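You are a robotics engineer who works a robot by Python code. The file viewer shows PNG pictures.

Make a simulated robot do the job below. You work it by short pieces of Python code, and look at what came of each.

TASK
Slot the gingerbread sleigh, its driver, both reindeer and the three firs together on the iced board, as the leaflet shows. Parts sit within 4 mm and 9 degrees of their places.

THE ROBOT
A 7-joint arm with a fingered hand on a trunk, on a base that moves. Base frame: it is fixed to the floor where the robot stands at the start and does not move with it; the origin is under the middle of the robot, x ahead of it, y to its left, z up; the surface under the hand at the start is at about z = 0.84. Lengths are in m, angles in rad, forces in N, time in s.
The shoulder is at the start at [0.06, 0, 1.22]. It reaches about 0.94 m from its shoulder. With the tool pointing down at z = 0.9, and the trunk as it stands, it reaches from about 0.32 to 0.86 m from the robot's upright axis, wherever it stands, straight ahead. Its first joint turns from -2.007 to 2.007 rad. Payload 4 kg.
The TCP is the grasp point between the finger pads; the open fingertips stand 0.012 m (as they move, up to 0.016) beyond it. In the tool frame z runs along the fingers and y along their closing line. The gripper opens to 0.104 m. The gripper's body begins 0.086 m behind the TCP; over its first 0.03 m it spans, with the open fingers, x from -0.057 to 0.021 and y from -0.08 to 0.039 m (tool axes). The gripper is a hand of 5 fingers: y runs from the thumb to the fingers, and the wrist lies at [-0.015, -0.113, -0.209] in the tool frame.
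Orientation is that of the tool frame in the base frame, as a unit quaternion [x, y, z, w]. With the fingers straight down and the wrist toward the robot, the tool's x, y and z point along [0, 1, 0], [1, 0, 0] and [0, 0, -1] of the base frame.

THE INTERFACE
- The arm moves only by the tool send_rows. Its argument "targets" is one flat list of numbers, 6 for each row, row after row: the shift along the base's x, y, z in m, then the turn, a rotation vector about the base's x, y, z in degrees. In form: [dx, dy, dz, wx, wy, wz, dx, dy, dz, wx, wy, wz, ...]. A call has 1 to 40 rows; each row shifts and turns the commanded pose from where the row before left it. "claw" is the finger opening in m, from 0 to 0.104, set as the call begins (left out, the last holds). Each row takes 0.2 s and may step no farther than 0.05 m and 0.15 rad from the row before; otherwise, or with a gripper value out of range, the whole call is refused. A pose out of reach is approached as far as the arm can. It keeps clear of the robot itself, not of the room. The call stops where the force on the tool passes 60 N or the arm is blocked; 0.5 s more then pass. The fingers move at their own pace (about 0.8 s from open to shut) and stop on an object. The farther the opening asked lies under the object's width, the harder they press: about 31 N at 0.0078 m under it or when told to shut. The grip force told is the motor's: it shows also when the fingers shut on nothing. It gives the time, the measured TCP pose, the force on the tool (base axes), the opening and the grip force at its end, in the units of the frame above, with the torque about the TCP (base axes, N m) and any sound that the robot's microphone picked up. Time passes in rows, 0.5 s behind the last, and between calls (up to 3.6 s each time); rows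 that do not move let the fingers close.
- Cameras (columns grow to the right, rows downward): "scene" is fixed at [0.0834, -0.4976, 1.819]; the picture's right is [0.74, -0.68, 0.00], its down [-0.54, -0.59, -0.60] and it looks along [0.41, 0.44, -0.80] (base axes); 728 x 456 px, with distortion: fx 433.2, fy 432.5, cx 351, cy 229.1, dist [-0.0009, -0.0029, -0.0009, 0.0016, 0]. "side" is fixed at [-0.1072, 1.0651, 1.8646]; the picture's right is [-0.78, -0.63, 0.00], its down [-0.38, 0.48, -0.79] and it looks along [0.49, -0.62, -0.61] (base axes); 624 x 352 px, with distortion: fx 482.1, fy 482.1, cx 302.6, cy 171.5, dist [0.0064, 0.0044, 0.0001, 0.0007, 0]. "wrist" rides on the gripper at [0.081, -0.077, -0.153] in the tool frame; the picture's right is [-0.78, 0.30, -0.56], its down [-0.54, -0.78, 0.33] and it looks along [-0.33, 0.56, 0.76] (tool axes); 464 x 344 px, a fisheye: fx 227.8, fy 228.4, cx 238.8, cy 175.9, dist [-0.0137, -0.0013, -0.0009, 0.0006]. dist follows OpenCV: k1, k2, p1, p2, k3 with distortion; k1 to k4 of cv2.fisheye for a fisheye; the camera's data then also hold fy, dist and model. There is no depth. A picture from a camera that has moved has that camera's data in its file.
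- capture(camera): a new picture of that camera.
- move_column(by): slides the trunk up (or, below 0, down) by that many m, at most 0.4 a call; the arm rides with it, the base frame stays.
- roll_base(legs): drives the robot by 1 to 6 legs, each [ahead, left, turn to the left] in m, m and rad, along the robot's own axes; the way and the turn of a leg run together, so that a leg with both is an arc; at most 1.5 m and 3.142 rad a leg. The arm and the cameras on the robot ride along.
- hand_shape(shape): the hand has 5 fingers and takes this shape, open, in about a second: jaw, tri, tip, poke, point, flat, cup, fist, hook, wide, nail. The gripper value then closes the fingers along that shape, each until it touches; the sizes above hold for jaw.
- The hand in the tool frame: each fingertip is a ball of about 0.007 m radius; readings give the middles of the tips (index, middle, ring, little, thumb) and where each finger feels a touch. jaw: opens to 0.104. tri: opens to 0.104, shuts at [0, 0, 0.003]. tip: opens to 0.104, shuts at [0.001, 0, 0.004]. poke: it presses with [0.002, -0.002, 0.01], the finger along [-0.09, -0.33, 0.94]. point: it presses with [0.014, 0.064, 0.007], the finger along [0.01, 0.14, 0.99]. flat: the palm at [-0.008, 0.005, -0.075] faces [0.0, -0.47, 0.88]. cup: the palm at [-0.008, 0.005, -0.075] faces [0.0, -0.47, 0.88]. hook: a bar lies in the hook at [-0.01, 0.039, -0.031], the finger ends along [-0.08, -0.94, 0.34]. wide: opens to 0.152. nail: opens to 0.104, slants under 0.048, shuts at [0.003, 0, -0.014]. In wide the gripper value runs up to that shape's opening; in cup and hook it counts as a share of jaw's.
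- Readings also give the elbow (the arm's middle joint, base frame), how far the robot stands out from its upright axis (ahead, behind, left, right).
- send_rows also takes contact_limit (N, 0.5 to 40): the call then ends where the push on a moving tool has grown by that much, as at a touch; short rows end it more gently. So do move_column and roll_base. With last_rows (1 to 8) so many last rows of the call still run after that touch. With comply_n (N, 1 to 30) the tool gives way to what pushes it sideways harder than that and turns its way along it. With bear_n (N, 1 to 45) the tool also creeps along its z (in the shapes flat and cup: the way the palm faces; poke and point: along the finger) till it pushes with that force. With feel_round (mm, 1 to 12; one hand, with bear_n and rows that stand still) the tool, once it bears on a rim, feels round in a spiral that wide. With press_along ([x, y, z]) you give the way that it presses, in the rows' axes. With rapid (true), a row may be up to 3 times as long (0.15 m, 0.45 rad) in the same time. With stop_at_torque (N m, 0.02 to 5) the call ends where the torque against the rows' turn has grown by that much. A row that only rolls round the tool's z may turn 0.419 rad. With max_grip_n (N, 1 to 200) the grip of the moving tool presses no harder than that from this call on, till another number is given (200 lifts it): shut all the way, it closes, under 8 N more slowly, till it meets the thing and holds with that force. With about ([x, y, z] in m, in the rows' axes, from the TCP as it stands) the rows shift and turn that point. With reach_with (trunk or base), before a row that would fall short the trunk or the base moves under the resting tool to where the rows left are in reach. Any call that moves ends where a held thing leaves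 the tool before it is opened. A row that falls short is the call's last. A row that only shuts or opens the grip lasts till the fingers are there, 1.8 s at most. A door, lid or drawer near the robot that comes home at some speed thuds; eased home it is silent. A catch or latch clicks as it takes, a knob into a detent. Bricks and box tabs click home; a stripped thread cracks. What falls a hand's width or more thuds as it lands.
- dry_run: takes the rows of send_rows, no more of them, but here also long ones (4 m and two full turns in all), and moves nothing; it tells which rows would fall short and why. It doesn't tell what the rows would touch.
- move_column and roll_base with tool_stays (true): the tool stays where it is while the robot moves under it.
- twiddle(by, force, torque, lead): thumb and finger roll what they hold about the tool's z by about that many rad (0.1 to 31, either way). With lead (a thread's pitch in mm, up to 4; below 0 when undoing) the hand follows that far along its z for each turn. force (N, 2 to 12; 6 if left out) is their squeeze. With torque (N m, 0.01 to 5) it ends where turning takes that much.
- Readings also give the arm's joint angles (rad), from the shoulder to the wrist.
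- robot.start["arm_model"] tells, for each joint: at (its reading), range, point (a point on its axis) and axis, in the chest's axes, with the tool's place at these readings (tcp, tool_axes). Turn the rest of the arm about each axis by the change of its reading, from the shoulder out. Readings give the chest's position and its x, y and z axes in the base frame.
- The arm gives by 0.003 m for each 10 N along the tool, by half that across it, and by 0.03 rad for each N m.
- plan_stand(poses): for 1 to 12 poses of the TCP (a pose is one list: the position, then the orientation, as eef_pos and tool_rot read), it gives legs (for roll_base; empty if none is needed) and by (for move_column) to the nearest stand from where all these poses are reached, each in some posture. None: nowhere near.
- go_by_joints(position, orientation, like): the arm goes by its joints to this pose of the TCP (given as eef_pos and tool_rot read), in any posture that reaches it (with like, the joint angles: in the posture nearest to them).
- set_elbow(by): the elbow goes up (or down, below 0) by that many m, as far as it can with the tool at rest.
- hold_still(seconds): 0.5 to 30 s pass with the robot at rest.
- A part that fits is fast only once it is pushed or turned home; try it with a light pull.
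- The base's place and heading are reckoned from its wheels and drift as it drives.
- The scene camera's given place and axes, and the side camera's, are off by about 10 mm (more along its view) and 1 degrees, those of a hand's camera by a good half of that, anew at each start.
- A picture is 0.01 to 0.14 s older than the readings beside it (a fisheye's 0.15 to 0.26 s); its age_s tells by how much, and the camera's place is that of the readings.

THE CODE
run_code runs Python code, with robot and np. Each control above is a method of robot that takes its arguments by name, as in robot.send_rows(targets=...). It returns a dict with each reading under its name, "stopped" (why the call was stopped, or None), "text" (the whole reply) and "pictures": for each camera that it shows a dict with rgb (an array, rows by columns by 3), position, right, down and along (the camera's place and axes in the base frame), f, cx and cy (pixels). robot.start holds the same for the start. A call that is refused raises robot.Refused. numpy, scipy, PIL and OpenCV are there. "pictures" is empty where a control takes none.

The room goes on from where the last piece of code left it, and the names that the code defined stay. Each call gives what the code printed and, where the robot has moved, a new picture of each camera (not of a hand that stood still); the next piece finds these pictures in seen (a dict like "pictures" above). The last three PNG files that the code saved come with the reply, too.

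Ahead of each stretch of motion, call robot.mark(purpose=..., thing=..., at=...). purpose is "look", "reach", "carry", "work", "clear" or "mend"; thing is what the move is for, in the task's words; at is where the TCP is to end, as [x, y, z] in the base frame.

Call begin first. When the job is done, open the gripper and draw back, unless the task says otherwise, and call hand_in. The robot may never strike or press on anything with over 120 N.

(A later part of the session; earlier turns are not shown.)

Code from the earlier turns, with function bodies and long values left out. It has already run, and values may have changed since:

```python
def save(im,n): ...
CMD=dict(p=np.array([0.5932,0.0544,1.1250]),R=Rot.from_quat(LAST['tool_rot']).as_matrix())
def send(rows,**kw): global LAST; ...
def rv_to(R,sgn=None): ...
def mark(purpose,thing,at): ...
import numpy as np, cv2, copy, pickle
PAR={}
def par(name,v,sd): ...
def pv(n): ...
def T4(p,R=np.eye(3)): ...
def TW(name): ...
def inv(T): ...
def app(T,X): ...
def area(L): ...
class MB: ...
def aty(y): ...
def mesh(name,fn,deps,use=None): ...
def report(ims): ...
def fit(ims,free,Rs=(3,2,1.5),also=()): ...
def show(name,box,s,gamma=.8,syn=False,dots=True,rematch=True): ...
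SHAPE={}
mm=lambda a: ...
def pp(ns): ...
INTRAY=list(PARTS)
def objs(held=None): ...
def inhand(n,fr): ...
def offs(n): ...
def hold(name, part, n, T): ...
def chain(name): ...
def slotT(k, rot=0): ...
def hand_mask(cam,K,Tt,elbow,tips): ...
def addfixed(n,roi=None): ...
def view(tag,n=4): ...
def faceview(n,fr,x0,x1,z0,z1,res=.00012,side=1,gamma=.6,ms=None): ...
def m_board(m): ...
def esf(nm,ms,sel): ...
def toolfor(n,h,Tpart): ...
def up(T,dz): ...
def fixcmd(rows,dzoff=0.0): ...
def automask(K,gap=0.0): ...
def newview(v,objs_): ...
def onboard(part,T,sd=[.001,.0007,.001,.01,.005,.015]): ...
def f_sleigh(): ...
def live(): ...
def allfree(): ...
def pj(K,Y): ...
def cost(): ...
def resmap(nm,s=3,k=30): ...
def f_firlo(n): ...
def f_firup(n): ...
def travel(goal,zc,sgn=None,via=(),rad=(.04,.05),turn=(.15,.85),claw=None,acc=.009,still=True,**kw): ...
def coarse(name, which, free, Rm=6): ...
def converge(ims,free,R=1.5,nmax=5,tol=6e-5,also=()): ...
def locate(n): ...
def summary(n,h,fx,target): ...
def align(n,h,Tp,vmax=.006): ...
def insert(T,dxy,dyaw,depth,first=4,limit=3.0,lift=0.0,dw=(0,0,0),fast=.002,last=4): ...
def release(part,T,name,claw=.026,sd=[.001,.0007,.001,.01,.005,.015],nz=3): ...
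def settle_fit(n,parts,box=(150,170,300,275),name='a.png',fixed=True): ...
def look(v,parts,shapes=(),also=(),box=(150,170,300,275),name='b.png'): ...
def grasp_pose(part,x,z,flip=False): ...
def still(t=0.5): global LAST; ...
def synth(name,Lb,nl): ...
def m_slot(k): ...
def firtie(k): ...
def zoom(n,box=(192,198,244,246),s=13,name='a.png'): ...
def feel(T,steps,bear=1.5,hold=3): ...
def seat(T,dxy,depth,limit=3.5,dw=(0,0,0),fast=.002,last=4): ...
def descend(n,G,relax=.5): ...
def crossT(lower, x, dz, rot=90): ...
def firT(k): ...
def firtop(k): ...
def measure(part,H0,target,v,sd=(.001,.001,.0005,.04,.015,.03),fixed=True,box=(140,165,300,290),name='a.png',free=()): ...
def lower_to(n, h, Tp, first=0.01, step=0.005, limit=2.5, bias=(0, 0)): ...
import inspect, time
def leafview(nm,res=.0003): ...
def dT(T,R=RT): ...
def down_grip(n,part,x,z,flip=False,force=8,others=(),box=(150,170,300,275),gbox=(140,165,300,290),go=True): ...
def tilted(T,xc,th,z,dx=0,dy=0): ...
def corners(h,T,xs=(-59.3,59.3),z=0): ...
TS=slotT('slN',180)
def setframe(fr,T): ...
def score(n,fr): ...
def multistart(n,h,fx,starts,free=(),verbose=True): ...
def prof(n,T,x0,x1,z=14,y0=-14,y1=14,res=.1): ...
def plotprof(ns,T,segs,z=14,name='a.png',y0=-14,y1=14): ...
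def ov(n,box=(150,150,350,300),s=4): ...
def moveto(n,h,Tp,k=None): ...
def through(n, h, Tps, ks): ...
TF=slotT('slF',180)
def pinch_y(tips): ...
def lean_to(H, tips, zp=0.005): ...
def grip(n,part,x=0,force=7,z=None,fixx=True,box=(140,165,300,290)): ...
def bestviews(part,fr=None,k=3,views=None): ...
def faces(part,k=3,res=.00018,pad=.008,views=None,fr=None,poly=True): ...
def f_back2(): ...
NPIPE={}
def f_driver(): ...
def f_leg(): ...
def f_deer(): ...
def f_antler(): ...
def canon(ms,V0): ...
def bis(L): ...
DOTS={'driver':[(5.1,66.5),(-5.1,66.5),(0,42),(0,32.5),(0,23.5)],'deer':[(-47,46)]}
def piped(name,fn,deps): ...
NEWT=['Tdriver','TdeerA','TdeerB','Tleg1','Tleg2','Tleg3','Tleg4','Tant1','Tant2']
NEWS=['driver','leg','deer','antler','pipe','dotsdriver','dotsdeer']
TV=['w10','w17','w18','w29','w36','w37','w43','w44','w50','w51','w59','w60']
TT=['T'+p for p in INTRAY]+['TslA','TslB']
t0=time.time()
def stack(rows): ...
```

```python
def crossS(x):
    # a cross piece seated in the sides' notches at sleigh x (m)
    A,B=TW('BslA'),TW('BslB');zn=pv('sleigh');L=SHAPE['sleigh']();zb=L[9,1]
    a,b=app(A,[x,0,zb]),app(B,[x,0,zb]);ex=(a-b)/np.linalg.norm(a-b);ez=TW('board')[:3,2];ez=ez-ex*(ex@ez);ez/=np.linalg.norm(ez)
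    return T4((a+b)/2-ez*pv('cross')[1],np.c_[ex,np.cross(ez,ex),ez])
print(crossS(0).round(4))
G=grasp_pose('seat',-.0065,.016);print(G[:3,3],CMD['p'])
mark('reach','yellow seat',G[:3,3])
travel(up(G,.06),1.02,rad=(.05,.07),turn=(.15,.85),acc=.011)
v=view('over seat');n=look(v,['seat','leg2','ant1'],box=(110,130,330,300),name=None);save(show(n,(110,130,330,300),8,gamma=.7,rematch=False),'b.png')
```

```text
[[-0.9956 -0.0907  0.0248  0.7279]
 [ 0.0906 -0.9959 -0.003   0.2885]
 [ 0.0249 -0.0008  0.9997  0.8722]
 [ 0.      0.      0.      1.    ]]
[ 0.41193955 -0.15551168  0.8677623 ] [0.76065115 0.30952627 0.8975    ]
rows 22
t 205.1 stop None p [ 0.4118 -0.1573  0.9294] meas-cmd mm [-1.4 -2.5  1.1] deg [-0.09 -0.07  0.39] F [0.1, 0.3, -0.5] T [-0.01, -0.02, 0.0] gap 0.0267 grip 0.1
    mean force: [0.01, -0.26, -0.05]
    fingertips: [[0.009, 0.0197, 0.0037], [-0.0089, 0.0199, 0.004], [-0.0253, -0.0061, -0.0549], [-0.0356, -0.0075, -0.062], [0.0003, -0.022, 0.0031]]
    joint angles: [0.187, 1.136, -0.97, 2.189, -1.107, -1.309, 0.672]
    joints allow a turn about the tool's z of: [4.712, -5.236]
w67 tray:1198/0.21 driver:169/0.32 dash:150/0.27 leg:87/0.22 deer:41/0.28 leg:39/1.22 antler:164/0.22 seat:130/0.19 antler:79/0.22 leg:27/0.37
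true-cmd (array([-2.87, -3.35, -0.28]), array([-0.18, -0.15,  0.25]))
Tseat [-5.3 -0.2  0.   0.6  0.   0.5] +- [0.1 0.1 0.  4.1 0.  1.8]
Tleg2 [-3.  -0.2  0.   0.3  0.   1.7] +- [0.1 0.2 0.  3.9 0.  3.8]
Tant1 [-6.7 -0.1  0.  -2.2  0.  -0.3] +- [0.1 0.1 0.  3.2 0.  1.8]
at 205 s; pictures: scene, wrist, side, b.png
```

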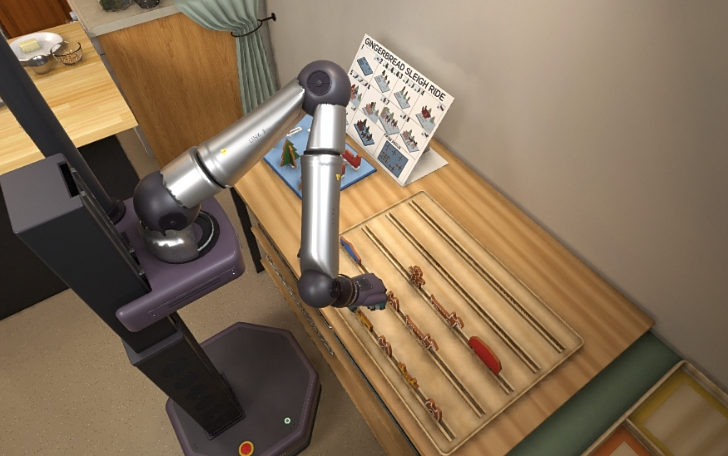

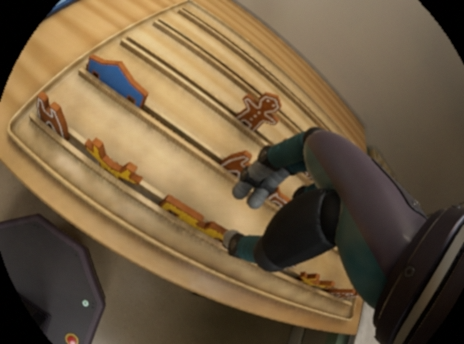

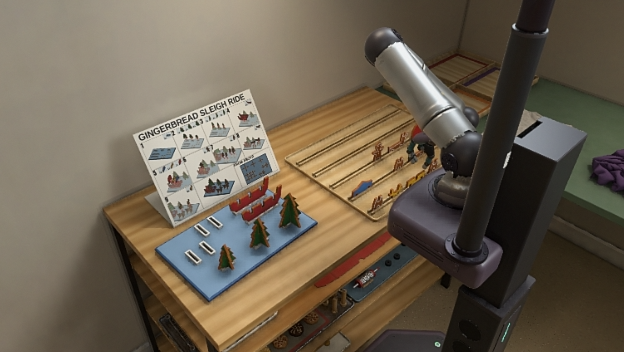

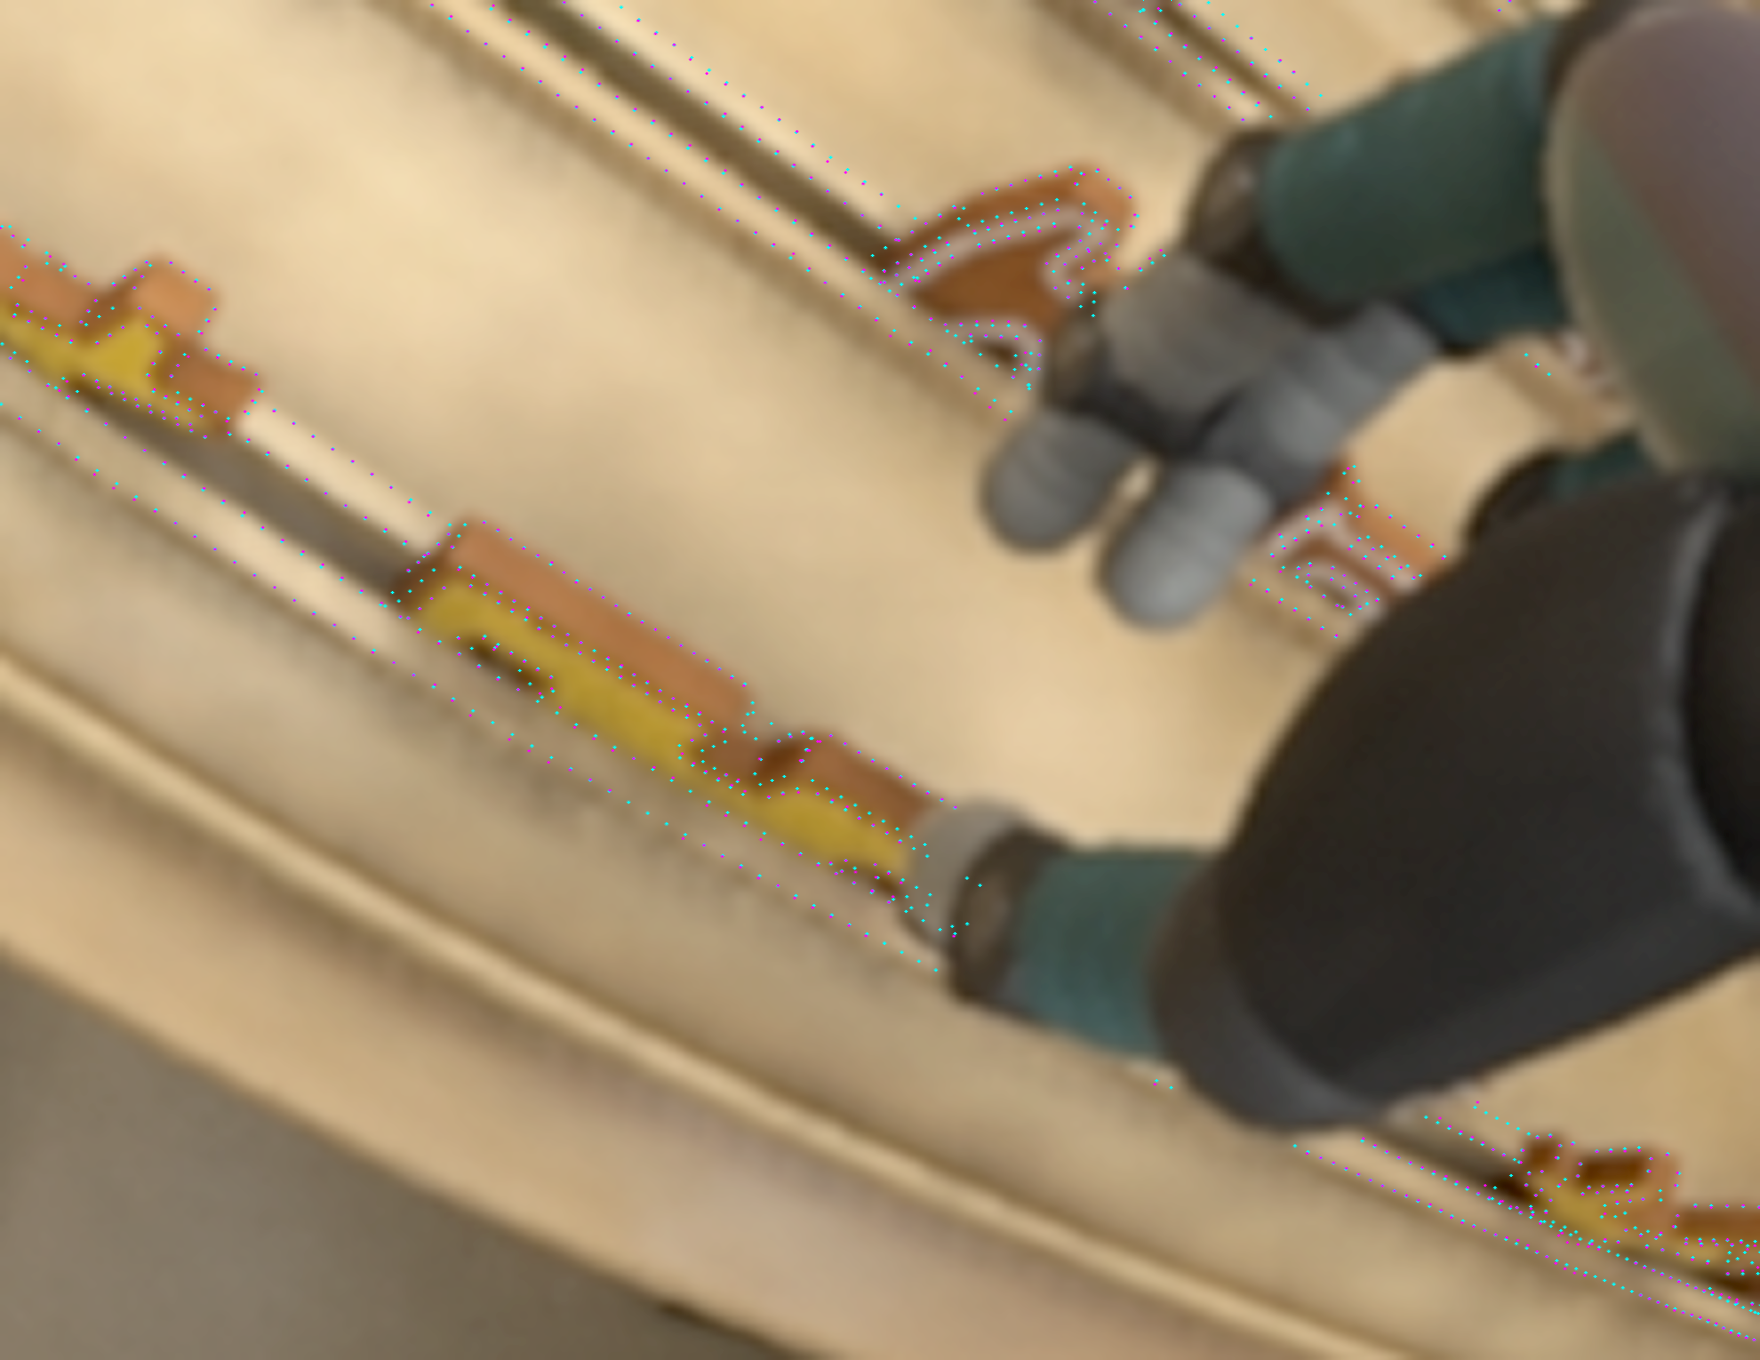

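```python
PAR['Tleg1']['v'][:]=0;PAR['Tleg1']['mu'][:]=0
coarse(n,lambda ms,fr:fr=='Tleg1',['Tleg1']);converge([n],['Tleg1'],nmax=3);pp(['Tleg1']);report([n])
n,h,fx=down_grip(n,'seat',-.0065,.0168,force=10,go=False,box=(140,165,300,290))
```

```text
Tleg1 [-6.9 -0.3  0.  -0.3  0.  -0.8] +- [0.1 0.1 0.  2.8 0.  2.7]
w67 tray:1198/0.21 Tdriver:167/0.30 Tdash:149/0.27 Tleg2:86/0.23 TdeerB:41/0.27 Tleg1:129/0.21 Tant1:164/0.23 Tseat:132/0.19 Tant2:79/0.22 Tleg4:26/0.36
down [  1.    1.5 -59.4] [ 0.18  0.15 -0.43]
t 206.8 stop None p [ 0.4112 -0.1541  0.8695] meas-cmd mm [-3.  -0.8  0.7] deg [-0.09 -0.07  0.26] F [-0.9, -0.4, -0.4] T [-0.02, 0.02, -0.02] gap 0.0267 grip 0.1
    mean force: [-0.04, -0.03, -0.47]
    fingertips: [[0.009, 0.0197, 0.0037], [-0.0089, 0.0199, 0.004], [-0.0253, -0.0061, -0.0549], [-0.0356, -0.0075, -0.062], [0.0003, -0.022, 0.0031]]
    joint angles: [0.241, 1.29, -0.838, 2.128, -0.946, -1.306, 0.59]
    joints allow a turn about the tool's z of: [4.712, -5.236]
w68 tray:1092/0.25 driver:218/0.23 deer:1/0.15 dash:172/0.29 leg:40/0.30 deer:4/0.34 leg:189/0.24 antler:241/0.30 seat:153/0.24 leg:35/0.16 antler:3/0.28
true-cmd (array([-2.66, -1.06, -0.12]), array([-0.16, -0.14,  0.2 ]))
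Tseat [-5.2 -0.1  0.   0.7  0.  -2. ] +- [0.1 0.1 0.  3.8 0.  1.5]
grip point in tool [-0.8 -0.8  3.8] [-0.08  0.01  0.1 ]
at 207 s; pictures: scene, wrist, side, b.png
```

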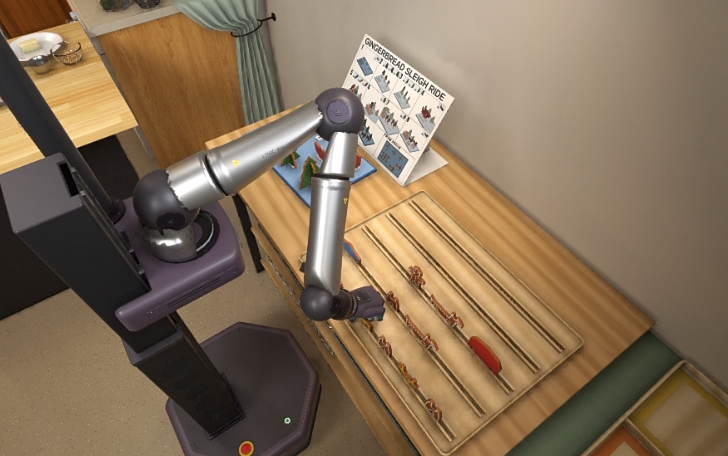

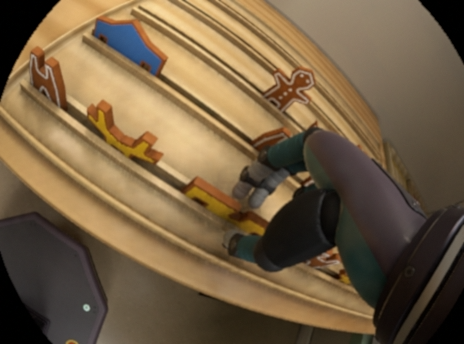

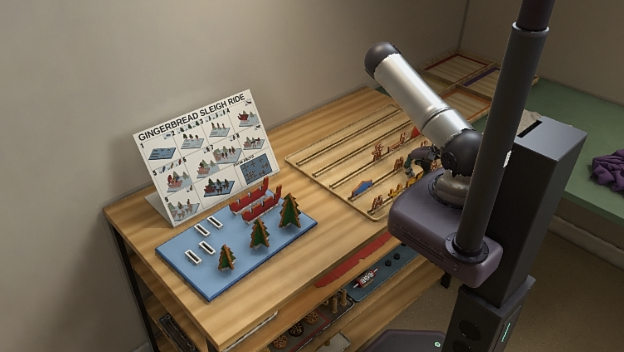

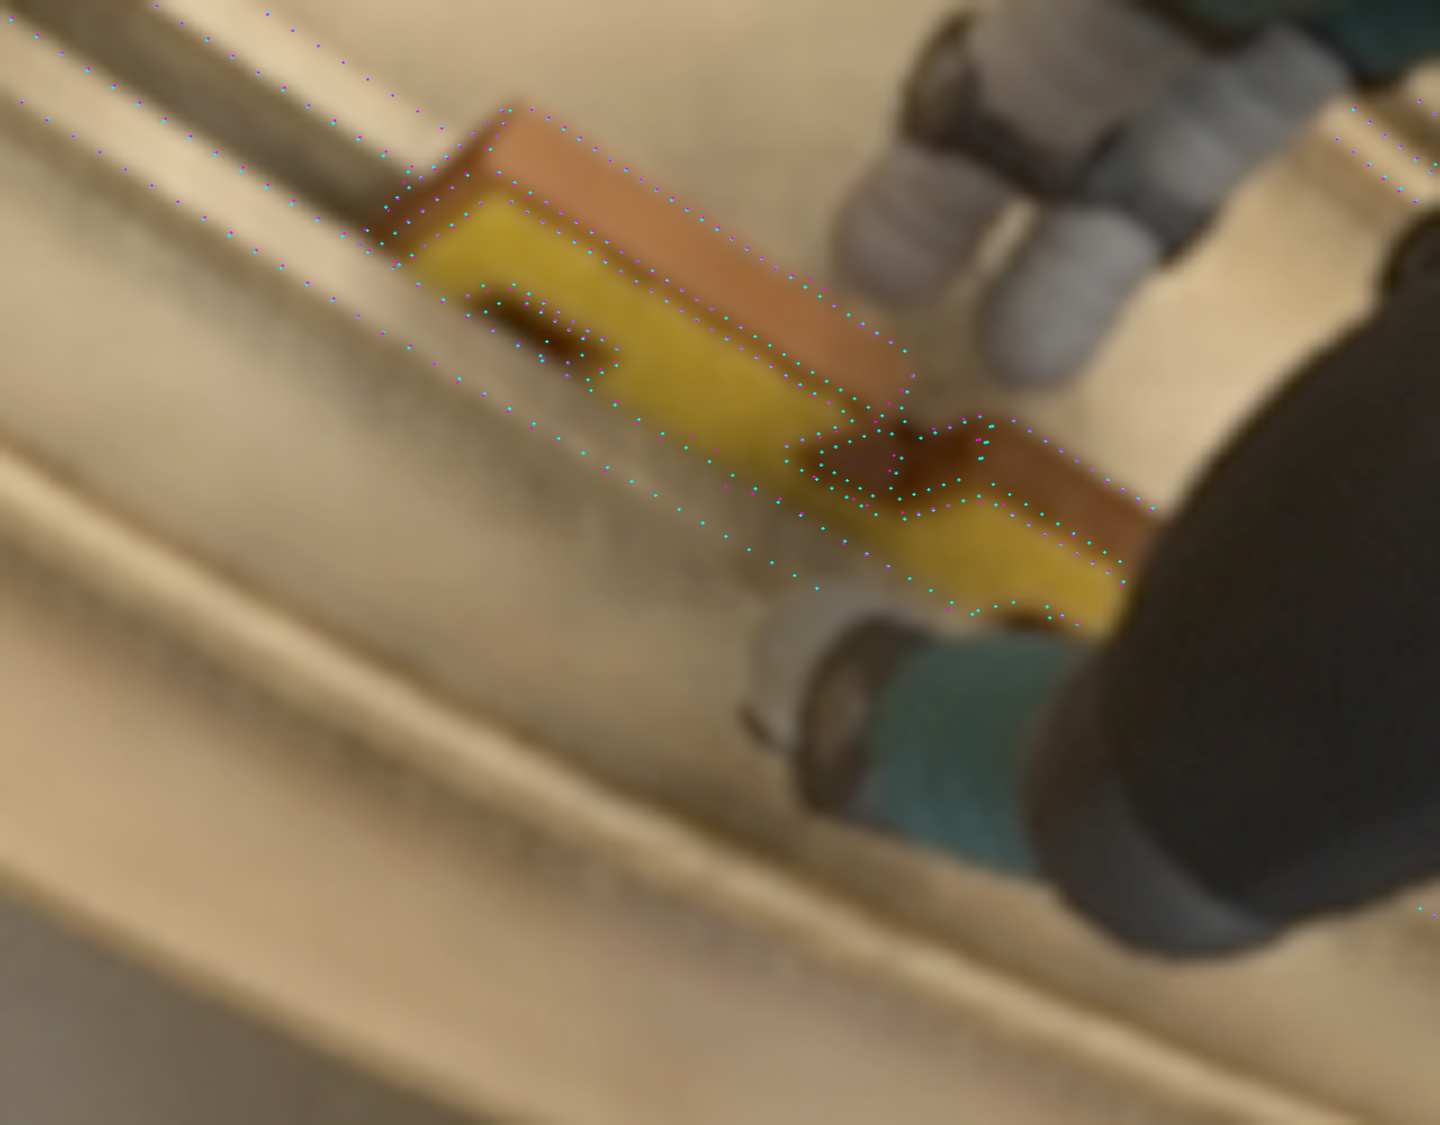

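```python
n,h,fx=grip(n,'seat',-.0065,10,z=.0162)
```

```text
shift [ 0.1 -0.9 -0.8]
t 208.6 stop None p [ 0.4126 -0.1535  0.8681] meas-cmd mm [-1.8  0.7  0. ] deg [-0.09 -0.07  0.26] F [-1.1, 0.0, 1.2] T [0.03, 0.02, 0.02] gap 0.005 grip 10.3
    mean force: [0.36, -0.31, 0.5]
    fingertips: [[0.0086, 0.0101, 0.0038], [-0.0084, 0.0099, 0.0032], [-0.0248, -0.007, -0.0605], [-0.0361, -0.0068, -0.0659], [0.0009, -0.0084, 0.0021]]
    touch: [[0.008, 0.0047, 0.0039], [-0.009, 0.0051, 0.0033], -, -, [0.0006, -0.0033, 0.0041]]
    joint angles: [0.243, 1.293, -0.836, 2.126, -0.942, -1.306, 0.588]
    joints allow a turn about the tool's z of: [4.712, -5.236]
w69 tray:1091/0.24 driver:210/0.25 deer:4/0.38 dash:175/0.32 leg:77/0.39 deer:7/0.75 leg:192/0.21 antler:235/0.28 leg:58/0.31 antler:1/0.93 seat:132/0.24
held (array([ 5.81, -0.91, 18.56]), array([6.63, 0.32, 0.11])) +- [0.2 0.3 0.4 9.1 5.8 5. ]
tips in part [[2.9, -9.2, 15.9], [-14.1, -9.0, 16.6], [-4.8, 9.3, 15.5]]
true-cmd (array([-3.  , -0.25, -1.1 ]), array([-0.19, -0.14,  0.15]))
at 209 s; pictures: scene, wrist, side, a.png
```

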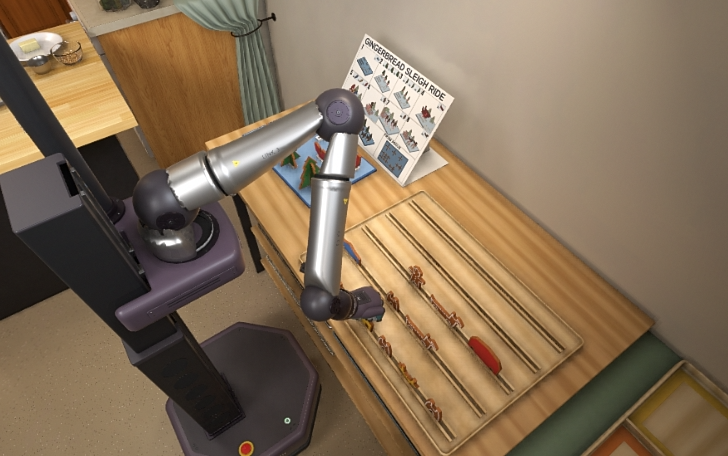

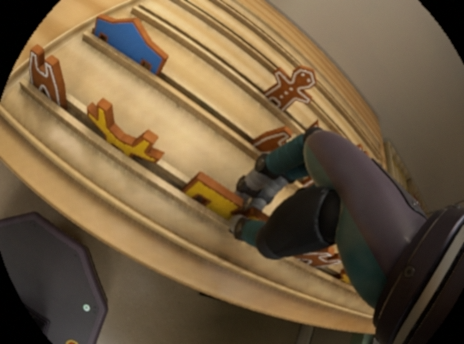

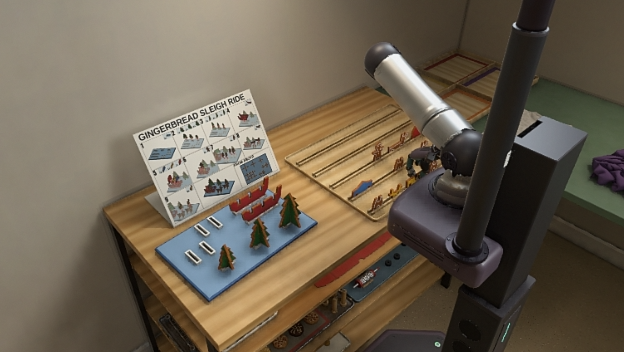

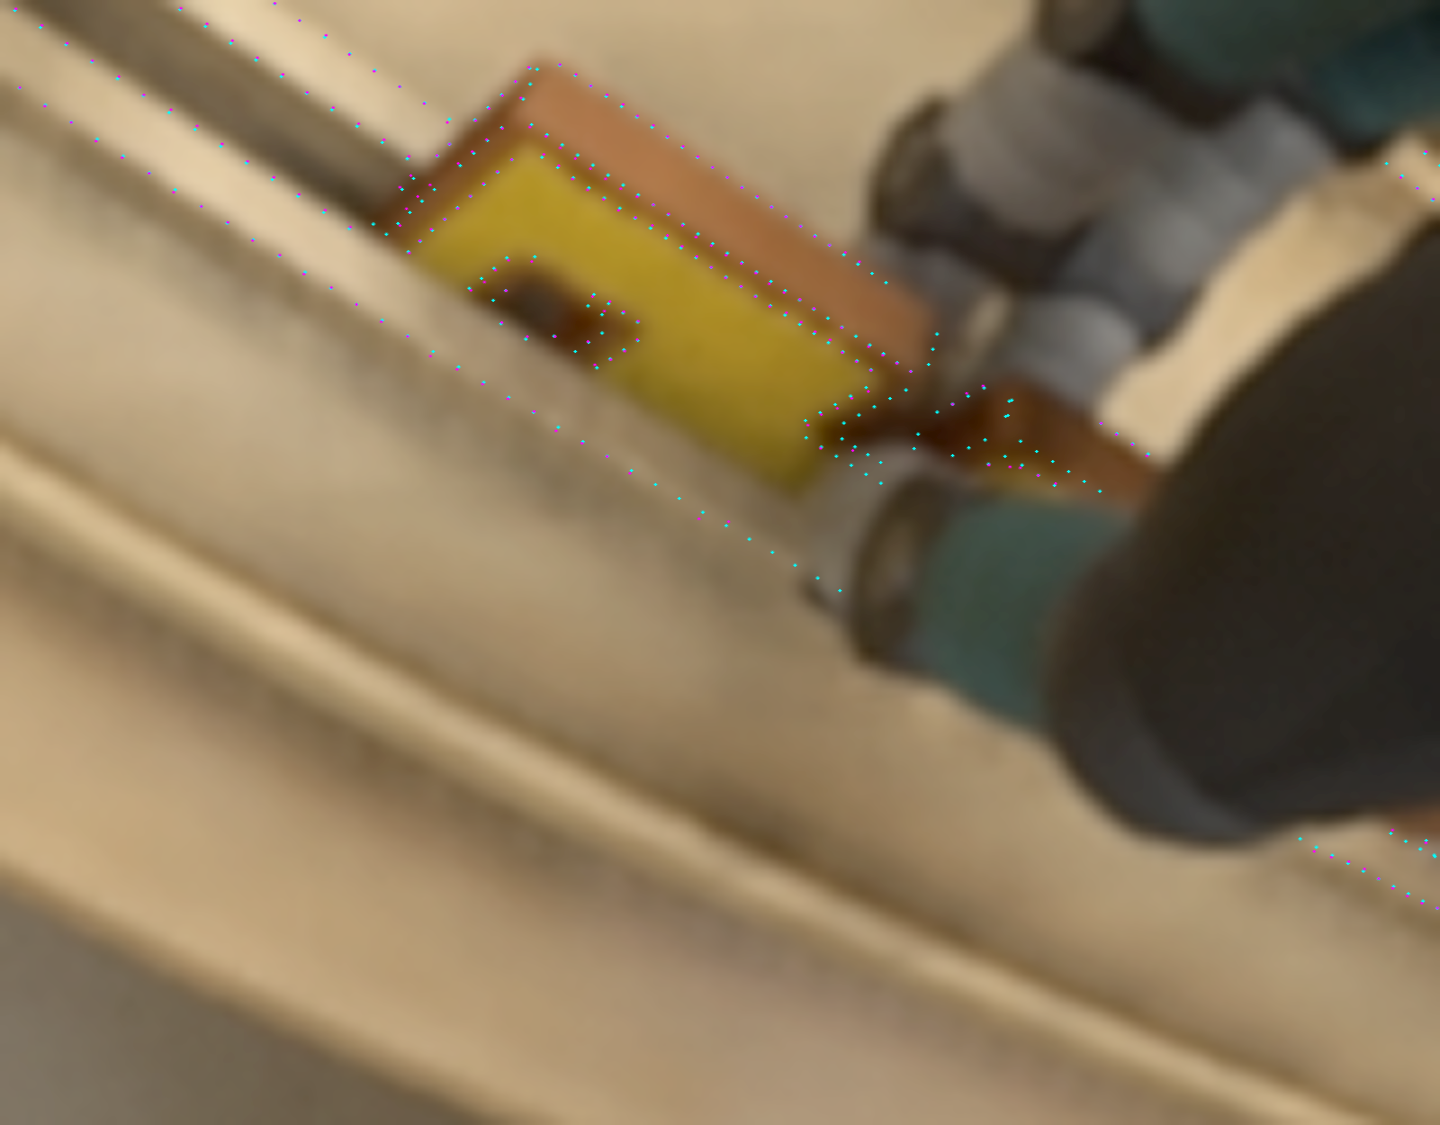

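```python
Hg=inhand(n,h);A=crossS(0);A[:3,:3]=slotT('slN',90)[:3,:3];goal=up(A,.033+.013)@inv(Hg);print(goal[:3,3],rv_to(goal[:3,:3]))
mark('carry','yellow seat',(A@inv(Hg))[:3,3])
travel(goal,1.005,rad=(.06,.05),turn=(.15,.85),acc=.009)
v=view('seat hover');n,h,fx=measure('seat',Hg,None,v,sd=(.001,.001,.001,.08,.04,.06),free=['slA','slB'],name=None)
multistart(n,h,fx,[(0,0,0),(5,0,0),(-5,0,0),(0,0,3),(0,0,-3)],free=['BslA','BslB'])
summary(n,h,fx,crossS(0));corners(h,crossS(0),(-30,30));print(dT(inv(TF)@TW('BslB'),np.eye(3)),dT(inv(TS)@TW('BslA'),np.eye(3)));save(show(n,(130,150,330,335),8,gamma=.7,rematch=False),'a.png')
```

```text
[0.73349299 0.28674628 0.93679232] [ 4.31558147 -6.35932831 93.79702265]
rows 23
t 214.7 stop None p [0.7325 0.2878 0.9359] meas-cmd mm [-2.3  0.4 -1.4] deg [0.02 0.35 0.29] F [-0.7, -0.3, -0.6] T [0.02, -0.05, -0.04] gap 0.0054 grip 9.7
    mean force: [-0.16, -0.05, 0.09]
    fingertips: [[0.0084, 0.0091, 0.0029], [-0.0089, 0.0095, 0.0038], [-0.0255, -0.0043, -0.0662], [-0.0374, -0.0055, -0.0702], [-0.0018, -0.0085, 0.0026]]
    touch: [[0.008, 0.0039, 0.0023], [-0.009, 0.0059, 0.0031], -, -, [-0.0019, -0.0036, 0.0033]]
    joint angles: [-0.565, 1.227, -0.7, 1.276, -1.562, -1.337, 0.887]
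    joints allow a turn about the tool's z of: [4.189, -4.712]
w70 board:280/0.23 leaf:128/0.19 s_firL:2/0.74 s_firM:10/0.46 s_firS:8/0.10 s_slN:101/0.35 s_slF:78/0.25 s_dAh:32/0.20 s_dAf:50/0.21 s_dBh:71/0.28 s_dBf:58/0.19 firLlo:155/0.69 firMlo:115/0.59 firSlo:62/0.35 firLup:248/0.66 firMup:184/0.41 firSup:75/0.83 sleigh:215/0.31 sleigh:148/0.26 seat:133/0.27
w70scene seat:15/0.13
w70side seat:8/0.27
held (array([ 5.31, -1.68, 17.51]), array([ 5.16, -0.16, -3.2 ])) +- [0.2 0.2 0.4 3.8 5.6 4.4]
tips in part [[2.5, -9.6, 15.5], [-14.8, -9.1, 14.6], [-6.7, 8.5, 14.2]]
true-cmd (array([ 0.53,  0.24, -0.7 ]), array([0.15, 0.12, 0.32]))
BslA [ 0.9  0.4  0.7  3.5  2.3 -5.5] +- [0.2 0.1 0.3 2.4 2.7 0.9]
BslB [ 0.8 -0.2  0.8  5.7  0.7  3.2] +- [0.2 0.2 0.3 4.  2.7 2.5]
(0, 0, 0) 110.2 (array([ 5.19, -1.44, 17.99]), array([ 5.18, -0.18, -3.18]))
(5, 0, 0) 111.0 (array([ 5.3 , -1.51, 17.72]), array([ 5.16, -0.1 , -3.3 ]))
(-5, 0, 0) 111.1 (array([ 5.21, -1.46, 18.  ]), array([ 5.34, -0.15, -3.25]))
(0, 0, 3) 113.7 (array([ 5.14, -1.42, 18.1 ]), array([ 5.28, -0.25, -3.1 ]))
(0, 0, -3) 109.8 (array([ 5.25, -1.57, 17.8 ]), array([ 5.25, -0.19, -3.14]))
w70 board:281/0.25 leaf:127/0.19 s_firL:4/0.82 s_firM:10/0.46 s_firS:8/0.05 s_slN:102/0.37 s_slF:78/0.23 s_dAh:32/0.21 s_dAf:50/0.19 s_dBh:71/0.27 s_dBf:58/0.20 firLlo:151/0.62 firMlo:115/0.56 firSlo:64/0.35 firLup:246/0.65 firMup:178/0.38 firSup:75/0.85 sleigh:214/0.32 sleigh:153/0.25 seat:133/0.28
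w70scene seat:15/0.16
w70side seat:11/0.31
held (array([ 5.33, -1.68, 17.51]), array([ 5.18, -0.12, -3.17])) +- [0.2 0.2 0.4 3.7 5.6 4.4]
tips in part [[2.5, -9.6, 15.5], [-14.8, -9.1, 14.6], [-6.7, 8.5, 14.2]]
PART IN TARGET (array([-2.31, -1.07, 46.74]), array([-1.6 , -0.01,  3.32]))
true-cmd (array([ 0.53,  0.22, -0.7 ]), array([0.15, 0.12, 0.32]))
corners in target [[-32.26, -2.8, 46.77], [27.64, 0.67, 46.72]]
(array([ 0.76, -0.17,  5.68]), array([0.26, 0.05, 0.23])) (array([0.93, 0.41, 5.15]), array([ 0.21,  0.15, -0.28]))
at 215 s; pictures: scene, wrist, side, a.png
```

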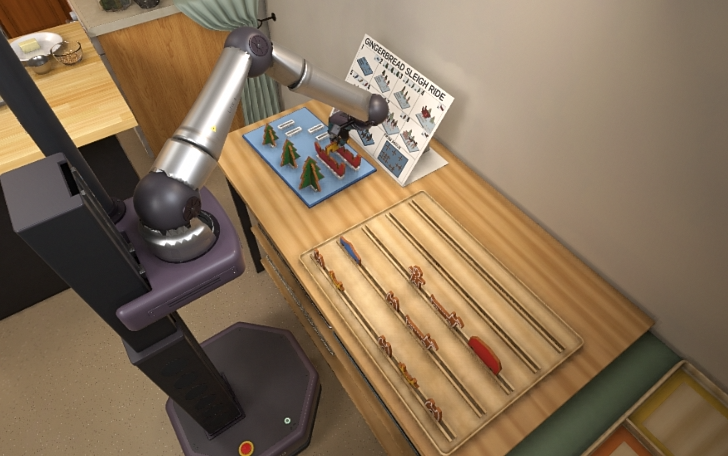

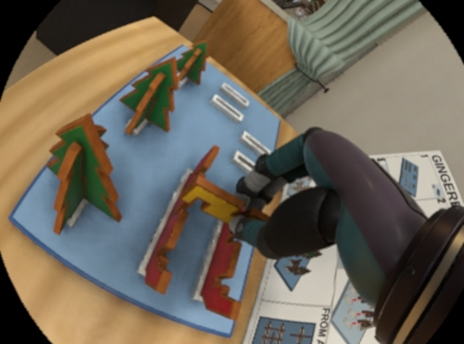

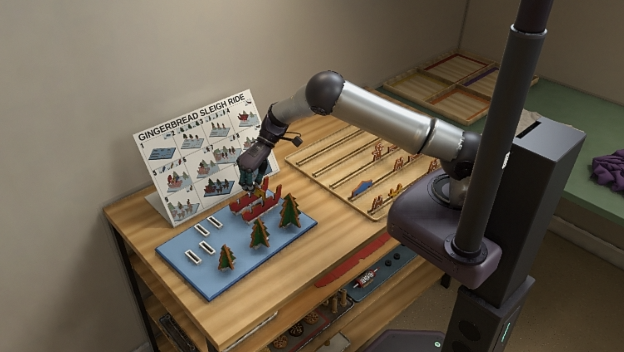

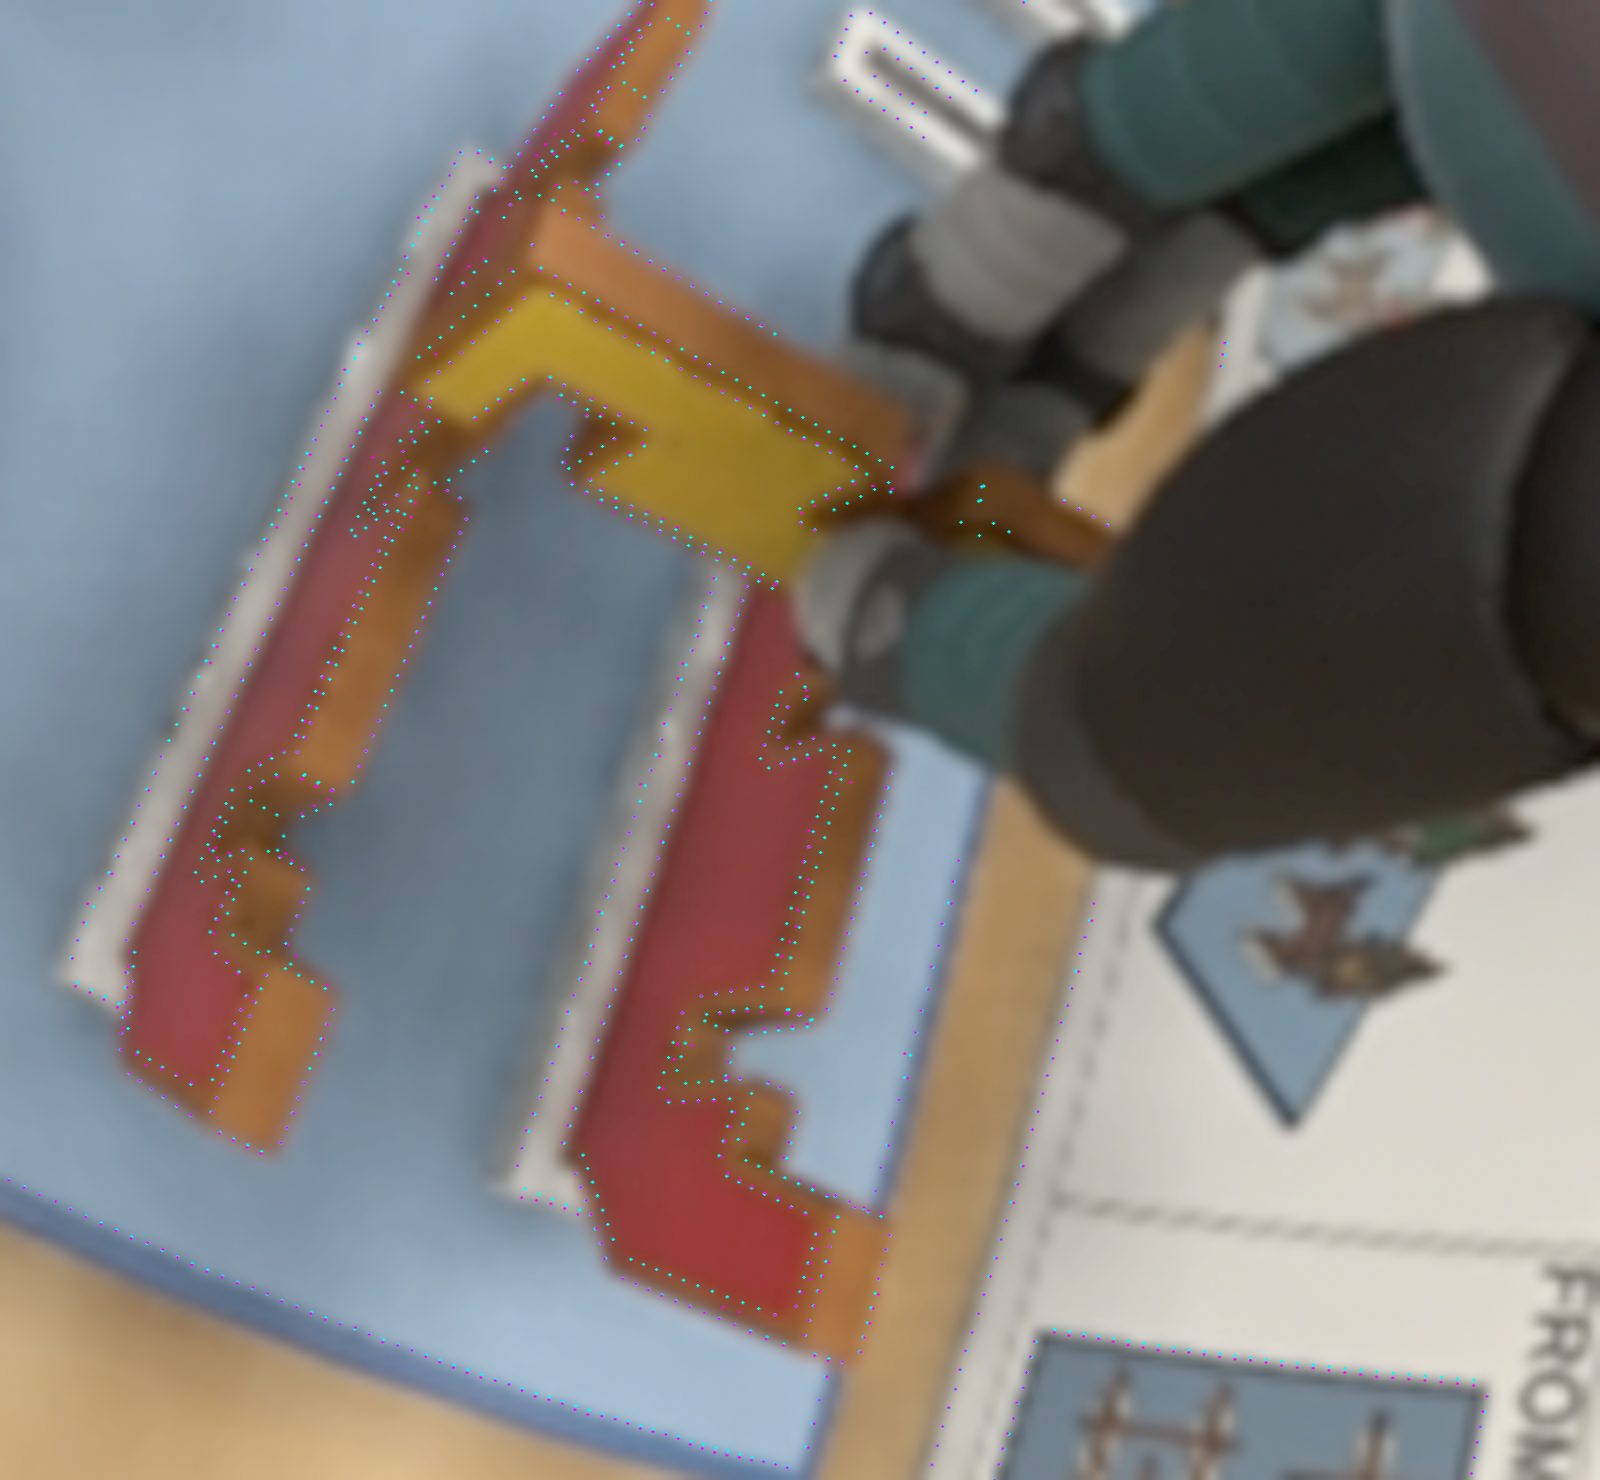

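```python
lower_to(n,h,up(crossS(0),.0235),first=.010,step=.0045,limit=2.5)
H=inhand(n,h);v=view('seat half');n,h,fx=measure('seat',H,lambda:crossS(0),v,sd=(.0005,.0005,.0005,.015,.015,.02),free=['slA','slB'],name=None);corners(h,crossS(0),(-30,30),7)
zoom(n,box=(165,165,280,275),s=8)
```

```text
move [ -2.    -0.69 -23.25] [-1.56  0.13 -3.33]
t 216.3 stop None p [0.732  0.2862 0.9135] meas-cmd mm [-0.8 -0.6 -0.5] deg [0.34 0.12 0.15] F [1.1, 0.3, 0.1] T [-0.01, 0.03, 0.02] gap 0.0057 grip 10.4
    mean force: [-0.08, 0.1, 0.25]
    fingertips: [[0.0084, 0.0091, 0.0029], [-0.0089, 0.0095, 0.0038], [-0.0255, -0.0043, -0.0662], [-0.0374, -0.0055, -0.0702], [-0.0018, -0.0085, 0.0026]]
    touch: [[0.0077, 0.0042, 0.0026], [-0.0084, 0.0047, 0.0029], -, -, [0.0002, -0.0032, 0.0019]]
    joint angles: [-0.578, 1.251, -0.689, 1.304, -1.524, -1.271, 0.885]
    joints allow a turn about the tool's z of: [4.189, -4.712]
w71 board:289/0.28 leaf:145/0.25 s_firL:4/0.19 s_firM:9/0.65 s_firS:5/0.20 s_slN:98/0.36 s_slF:47/0.16 s_dAh:36/0.24 s_dAf:55/0.25 s_dBh:75/0.28 s_dBf:59/0.24 firLlo:176/0.64 firMlo:111/0.77 firSlo:58/0.49 firLup:298/0.80 firMup:212/0.39 firSup:73/0.81 sleigh:241/0.38 sleigh:135/0.32 seat:113/0.25
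w71scene seat:11/0.06
w71side seat:13/0.87
held (array([ 5.41, -1.55, 17.63]), array([ 4.93, -0.15, -2.56])) +- [0.2 0.2 0.3 3.5 5.4 4.7]
tips in part [[2.5, -9.5, 15.6], [-14.8, -9.2, 14.7], [-6.9, 8.5, 14.3]]
PART IN TARGET (array([-0.56,  0.6 , 23.88]), array([-0.49, -0.59, -0.54]))
true-cmd (array([ 0.77, -0.67,  0.02]), array([0.4 , 0.09, 0.26]))
BslA [ 0.8  0.6  0.6  2.1  4.8 -4. ] +- [0.2 0.1 0.2 2.4 2.4 0.9]
BslB [ 0.9 -0.3  1.2  9.2  0.6  1.4] +- [0.2 0.2 0.4 4.1 2.8 3.5]
corners in target [[-30.63, 0.94, 30.57], [29.36, 0.38, 31.19]]
at 216 s; pictures: scene, wrist, side, a.png
```

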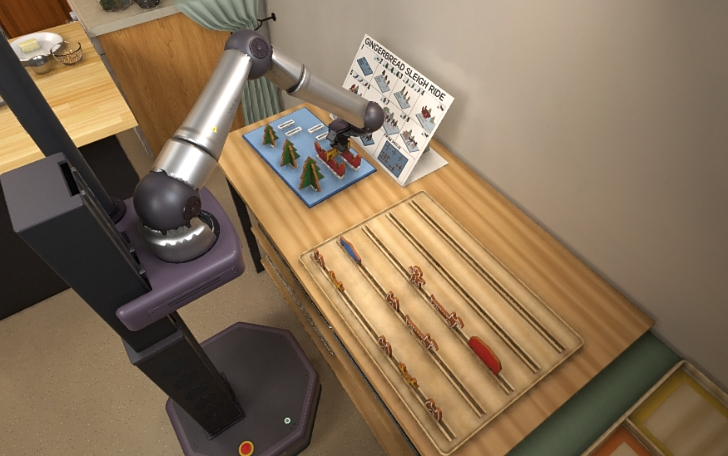

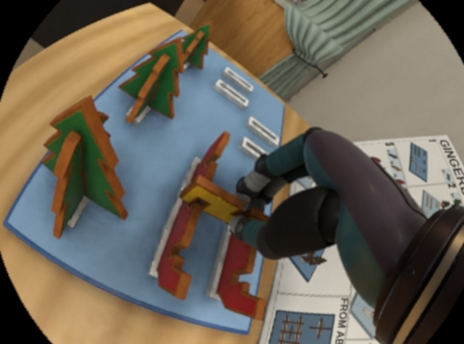

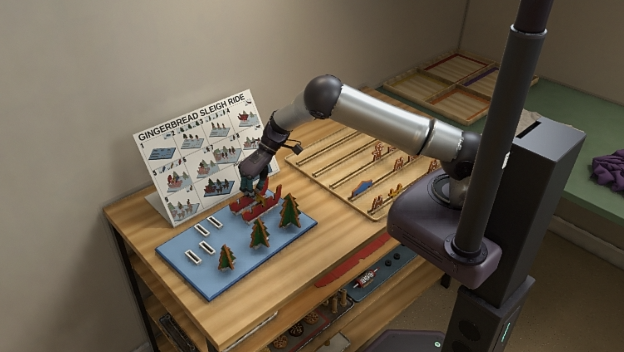

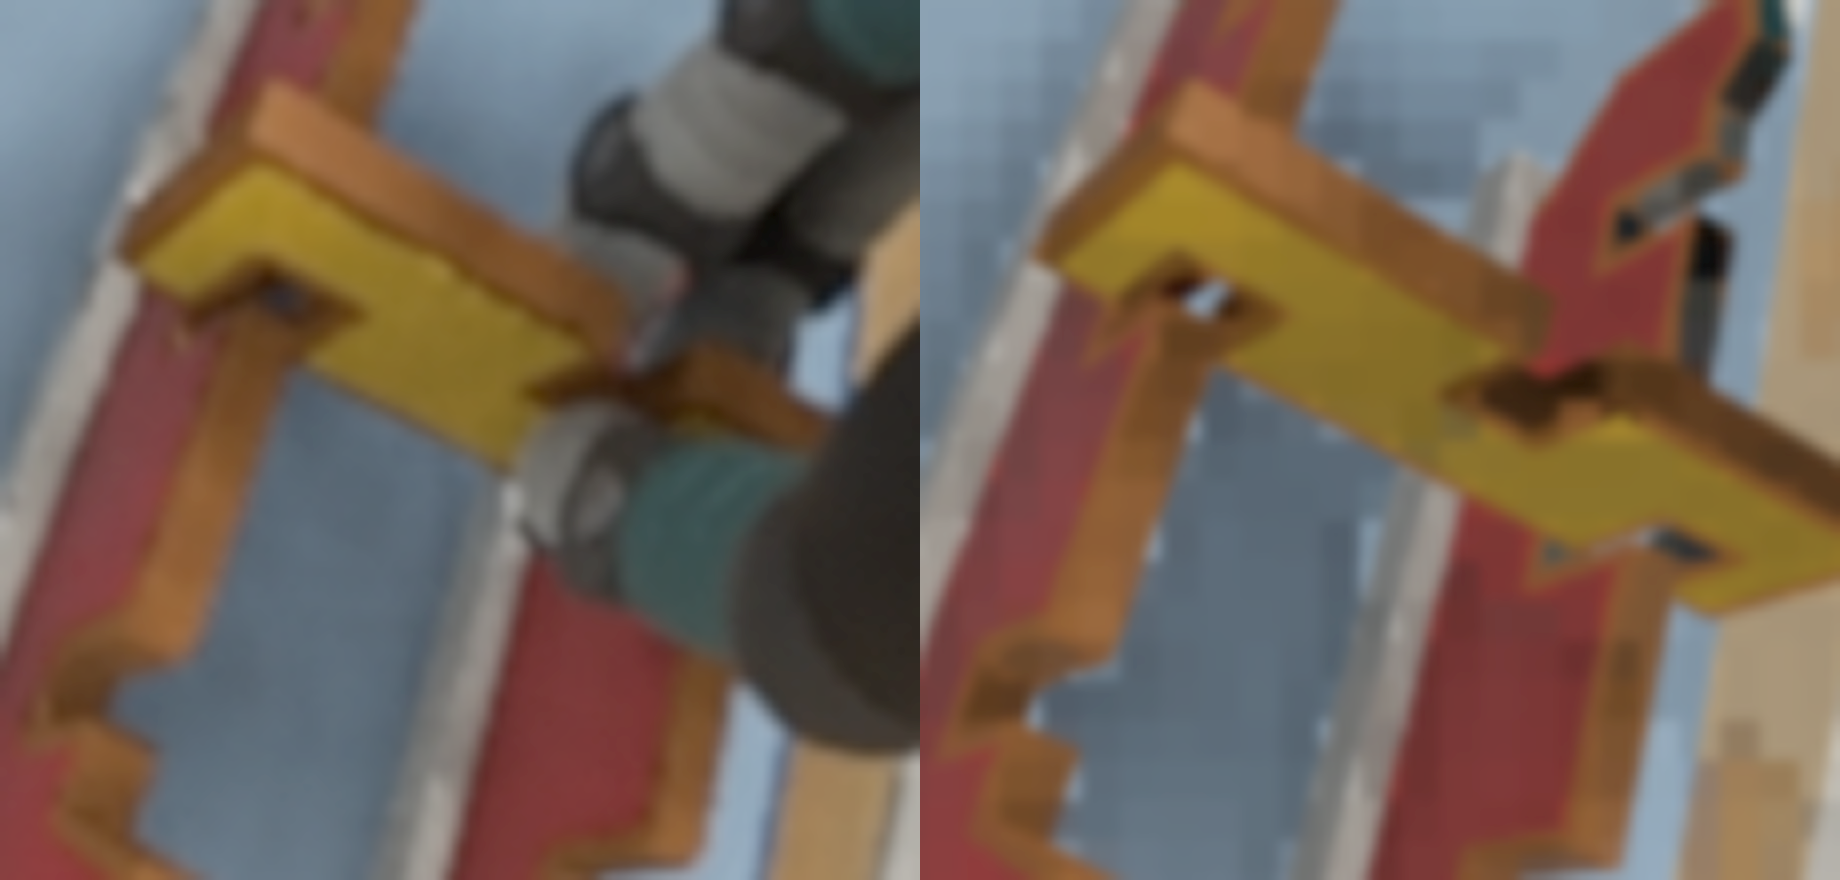

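```python
def slide(n,h,T,zs,ks,bias=(0,0),limit=3,tail=2):
    rows=through(n,h,[T@T4([bias[0]*1e-3,bias[1]*1e-3,z*1e-3]) for z in zs],ks)+[np.zeros(6)]*tail
    r=send(rows,contact_limit=limit)
    if r['stopped']: fixcmd(rows,0)
    return r
A=crossS(0);mark('work','yellow seat',toolfor(n,h,A)[:3,3])
slide(n,h,A,[22.5,12,3,-1.5],[1,7,3,4])
H=inhand(n,h);v=view('seat down');n,h,fx=measure('seat',H,lambda:crossS(0),v,sd=(.0005,.0005,.0005,.03,.03,.02),free=['slA','slB'],name=None);corners(h,crossS(0),(-30,30),7)
zoom(n,box=(165,165,280,275),s=8)
```

```text
leg [-0.64  0.87 -1.34] [-0.55 -0.54  0.53]
  leg [  0.2   -0.01 -10.5 ] [0. 0. 0.]
  leg [ 0.17 -0.01 -9.  ] [0. 0. 0.]
  leg [ 0.08 -0.   -4.5 ] [0. 0. 0.]
t 219.9 stop stopped in row 16: the force on the tool changed by as much as was asked; the commanded pose now lies on the row's line, as far along as the tool got p [0.7319 0.2872 0.8912] meas-cmd mm [ -0.9   0.4 -22.8] deg [-0.5  -0.3   0.71] F [0.2, 0.2, 1.3] T [-0.05, 0.0, 0.06] gap 0.0057 grip 10.2
    fingertips: [[0.0084, 0.0091, 0.0029], [-0.0084, 0.009, 0.0026], [-0.0255, -0.0043, -0.0662], [-0.0374, -0.0055, -0.0702], [0.0, -0.008, 0.0015]]
    touch: [[0.0072, 0.004, 0.0028], [-0.0093, 0.0035, 0.003], -, -, [0.0001, -0.0031, 0.0031]]
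    joint angles: [-0.576, 1.292, -0.674, 1.288, -1.506, -1.241, 0.853]
    joints allow a turn about the tool's z of: [4.189, -4.712]
    stopped in row 16: the force on the tool changed by as much as was asked; the commanded pose now lies on the row's line, as far along as the tool got
w72 board:267/0.33 leaf:141/0.34 s_firL:5/0.36 s_firM:14/0.50 s_firS:3/0.42 s_slN:96/0.37 s_slF:39/0.24 s_dAh:43/0.27 s_dAf:66/0.28 s_dBh:77/0.24 s_dBf:56/0.26 firLlo:196/0.56 firMlo:123/0.66 firSlo:50/0.65 firLup:404/0.58 firMup:250/0.48 firSup:69/0.92 sleigh:294/0.38 sleigh:160/0.30 seat:89/0.23
w72scene seat:6/0.30
w72side seat:5/0.34
held (array([ 5.72, -1.54, 17.63]), array([ 4.89,  0.67, -1.89])) +- [0.2 0.2 0.4 4.8 5.9 4.8]
tips in part [[2.5, -9.4, 15.6], [-14.3, -8.7, 16.0], [-5.3, 8.0, 15.6]]
PART IN TARGET (array([ 0.31, -0.27,  0.7 ]), array([ 0.04, -0.05, -0.76]))
true-cmd (array([ 0.34, -0.35,  0.13]), array([ 0.28, -0.08,  0.2 ]))
BslA [ 1.   0.2  1.3  4.3  0.4 -1.2] +- [0.1 0.1 0.2 2.2 1.9 0.9]
BslB [ 0.8 -0.4  1.3  4.7  2.5 -2.3] +- [0.2 0.2 0.3 4.1 2.4 4. ]
corners in target [[-29.69, 0.13, 7.67], [30.3, -0.67, 7.72]]
at 220 s; pictures: scene, wrist, side, a.png
```

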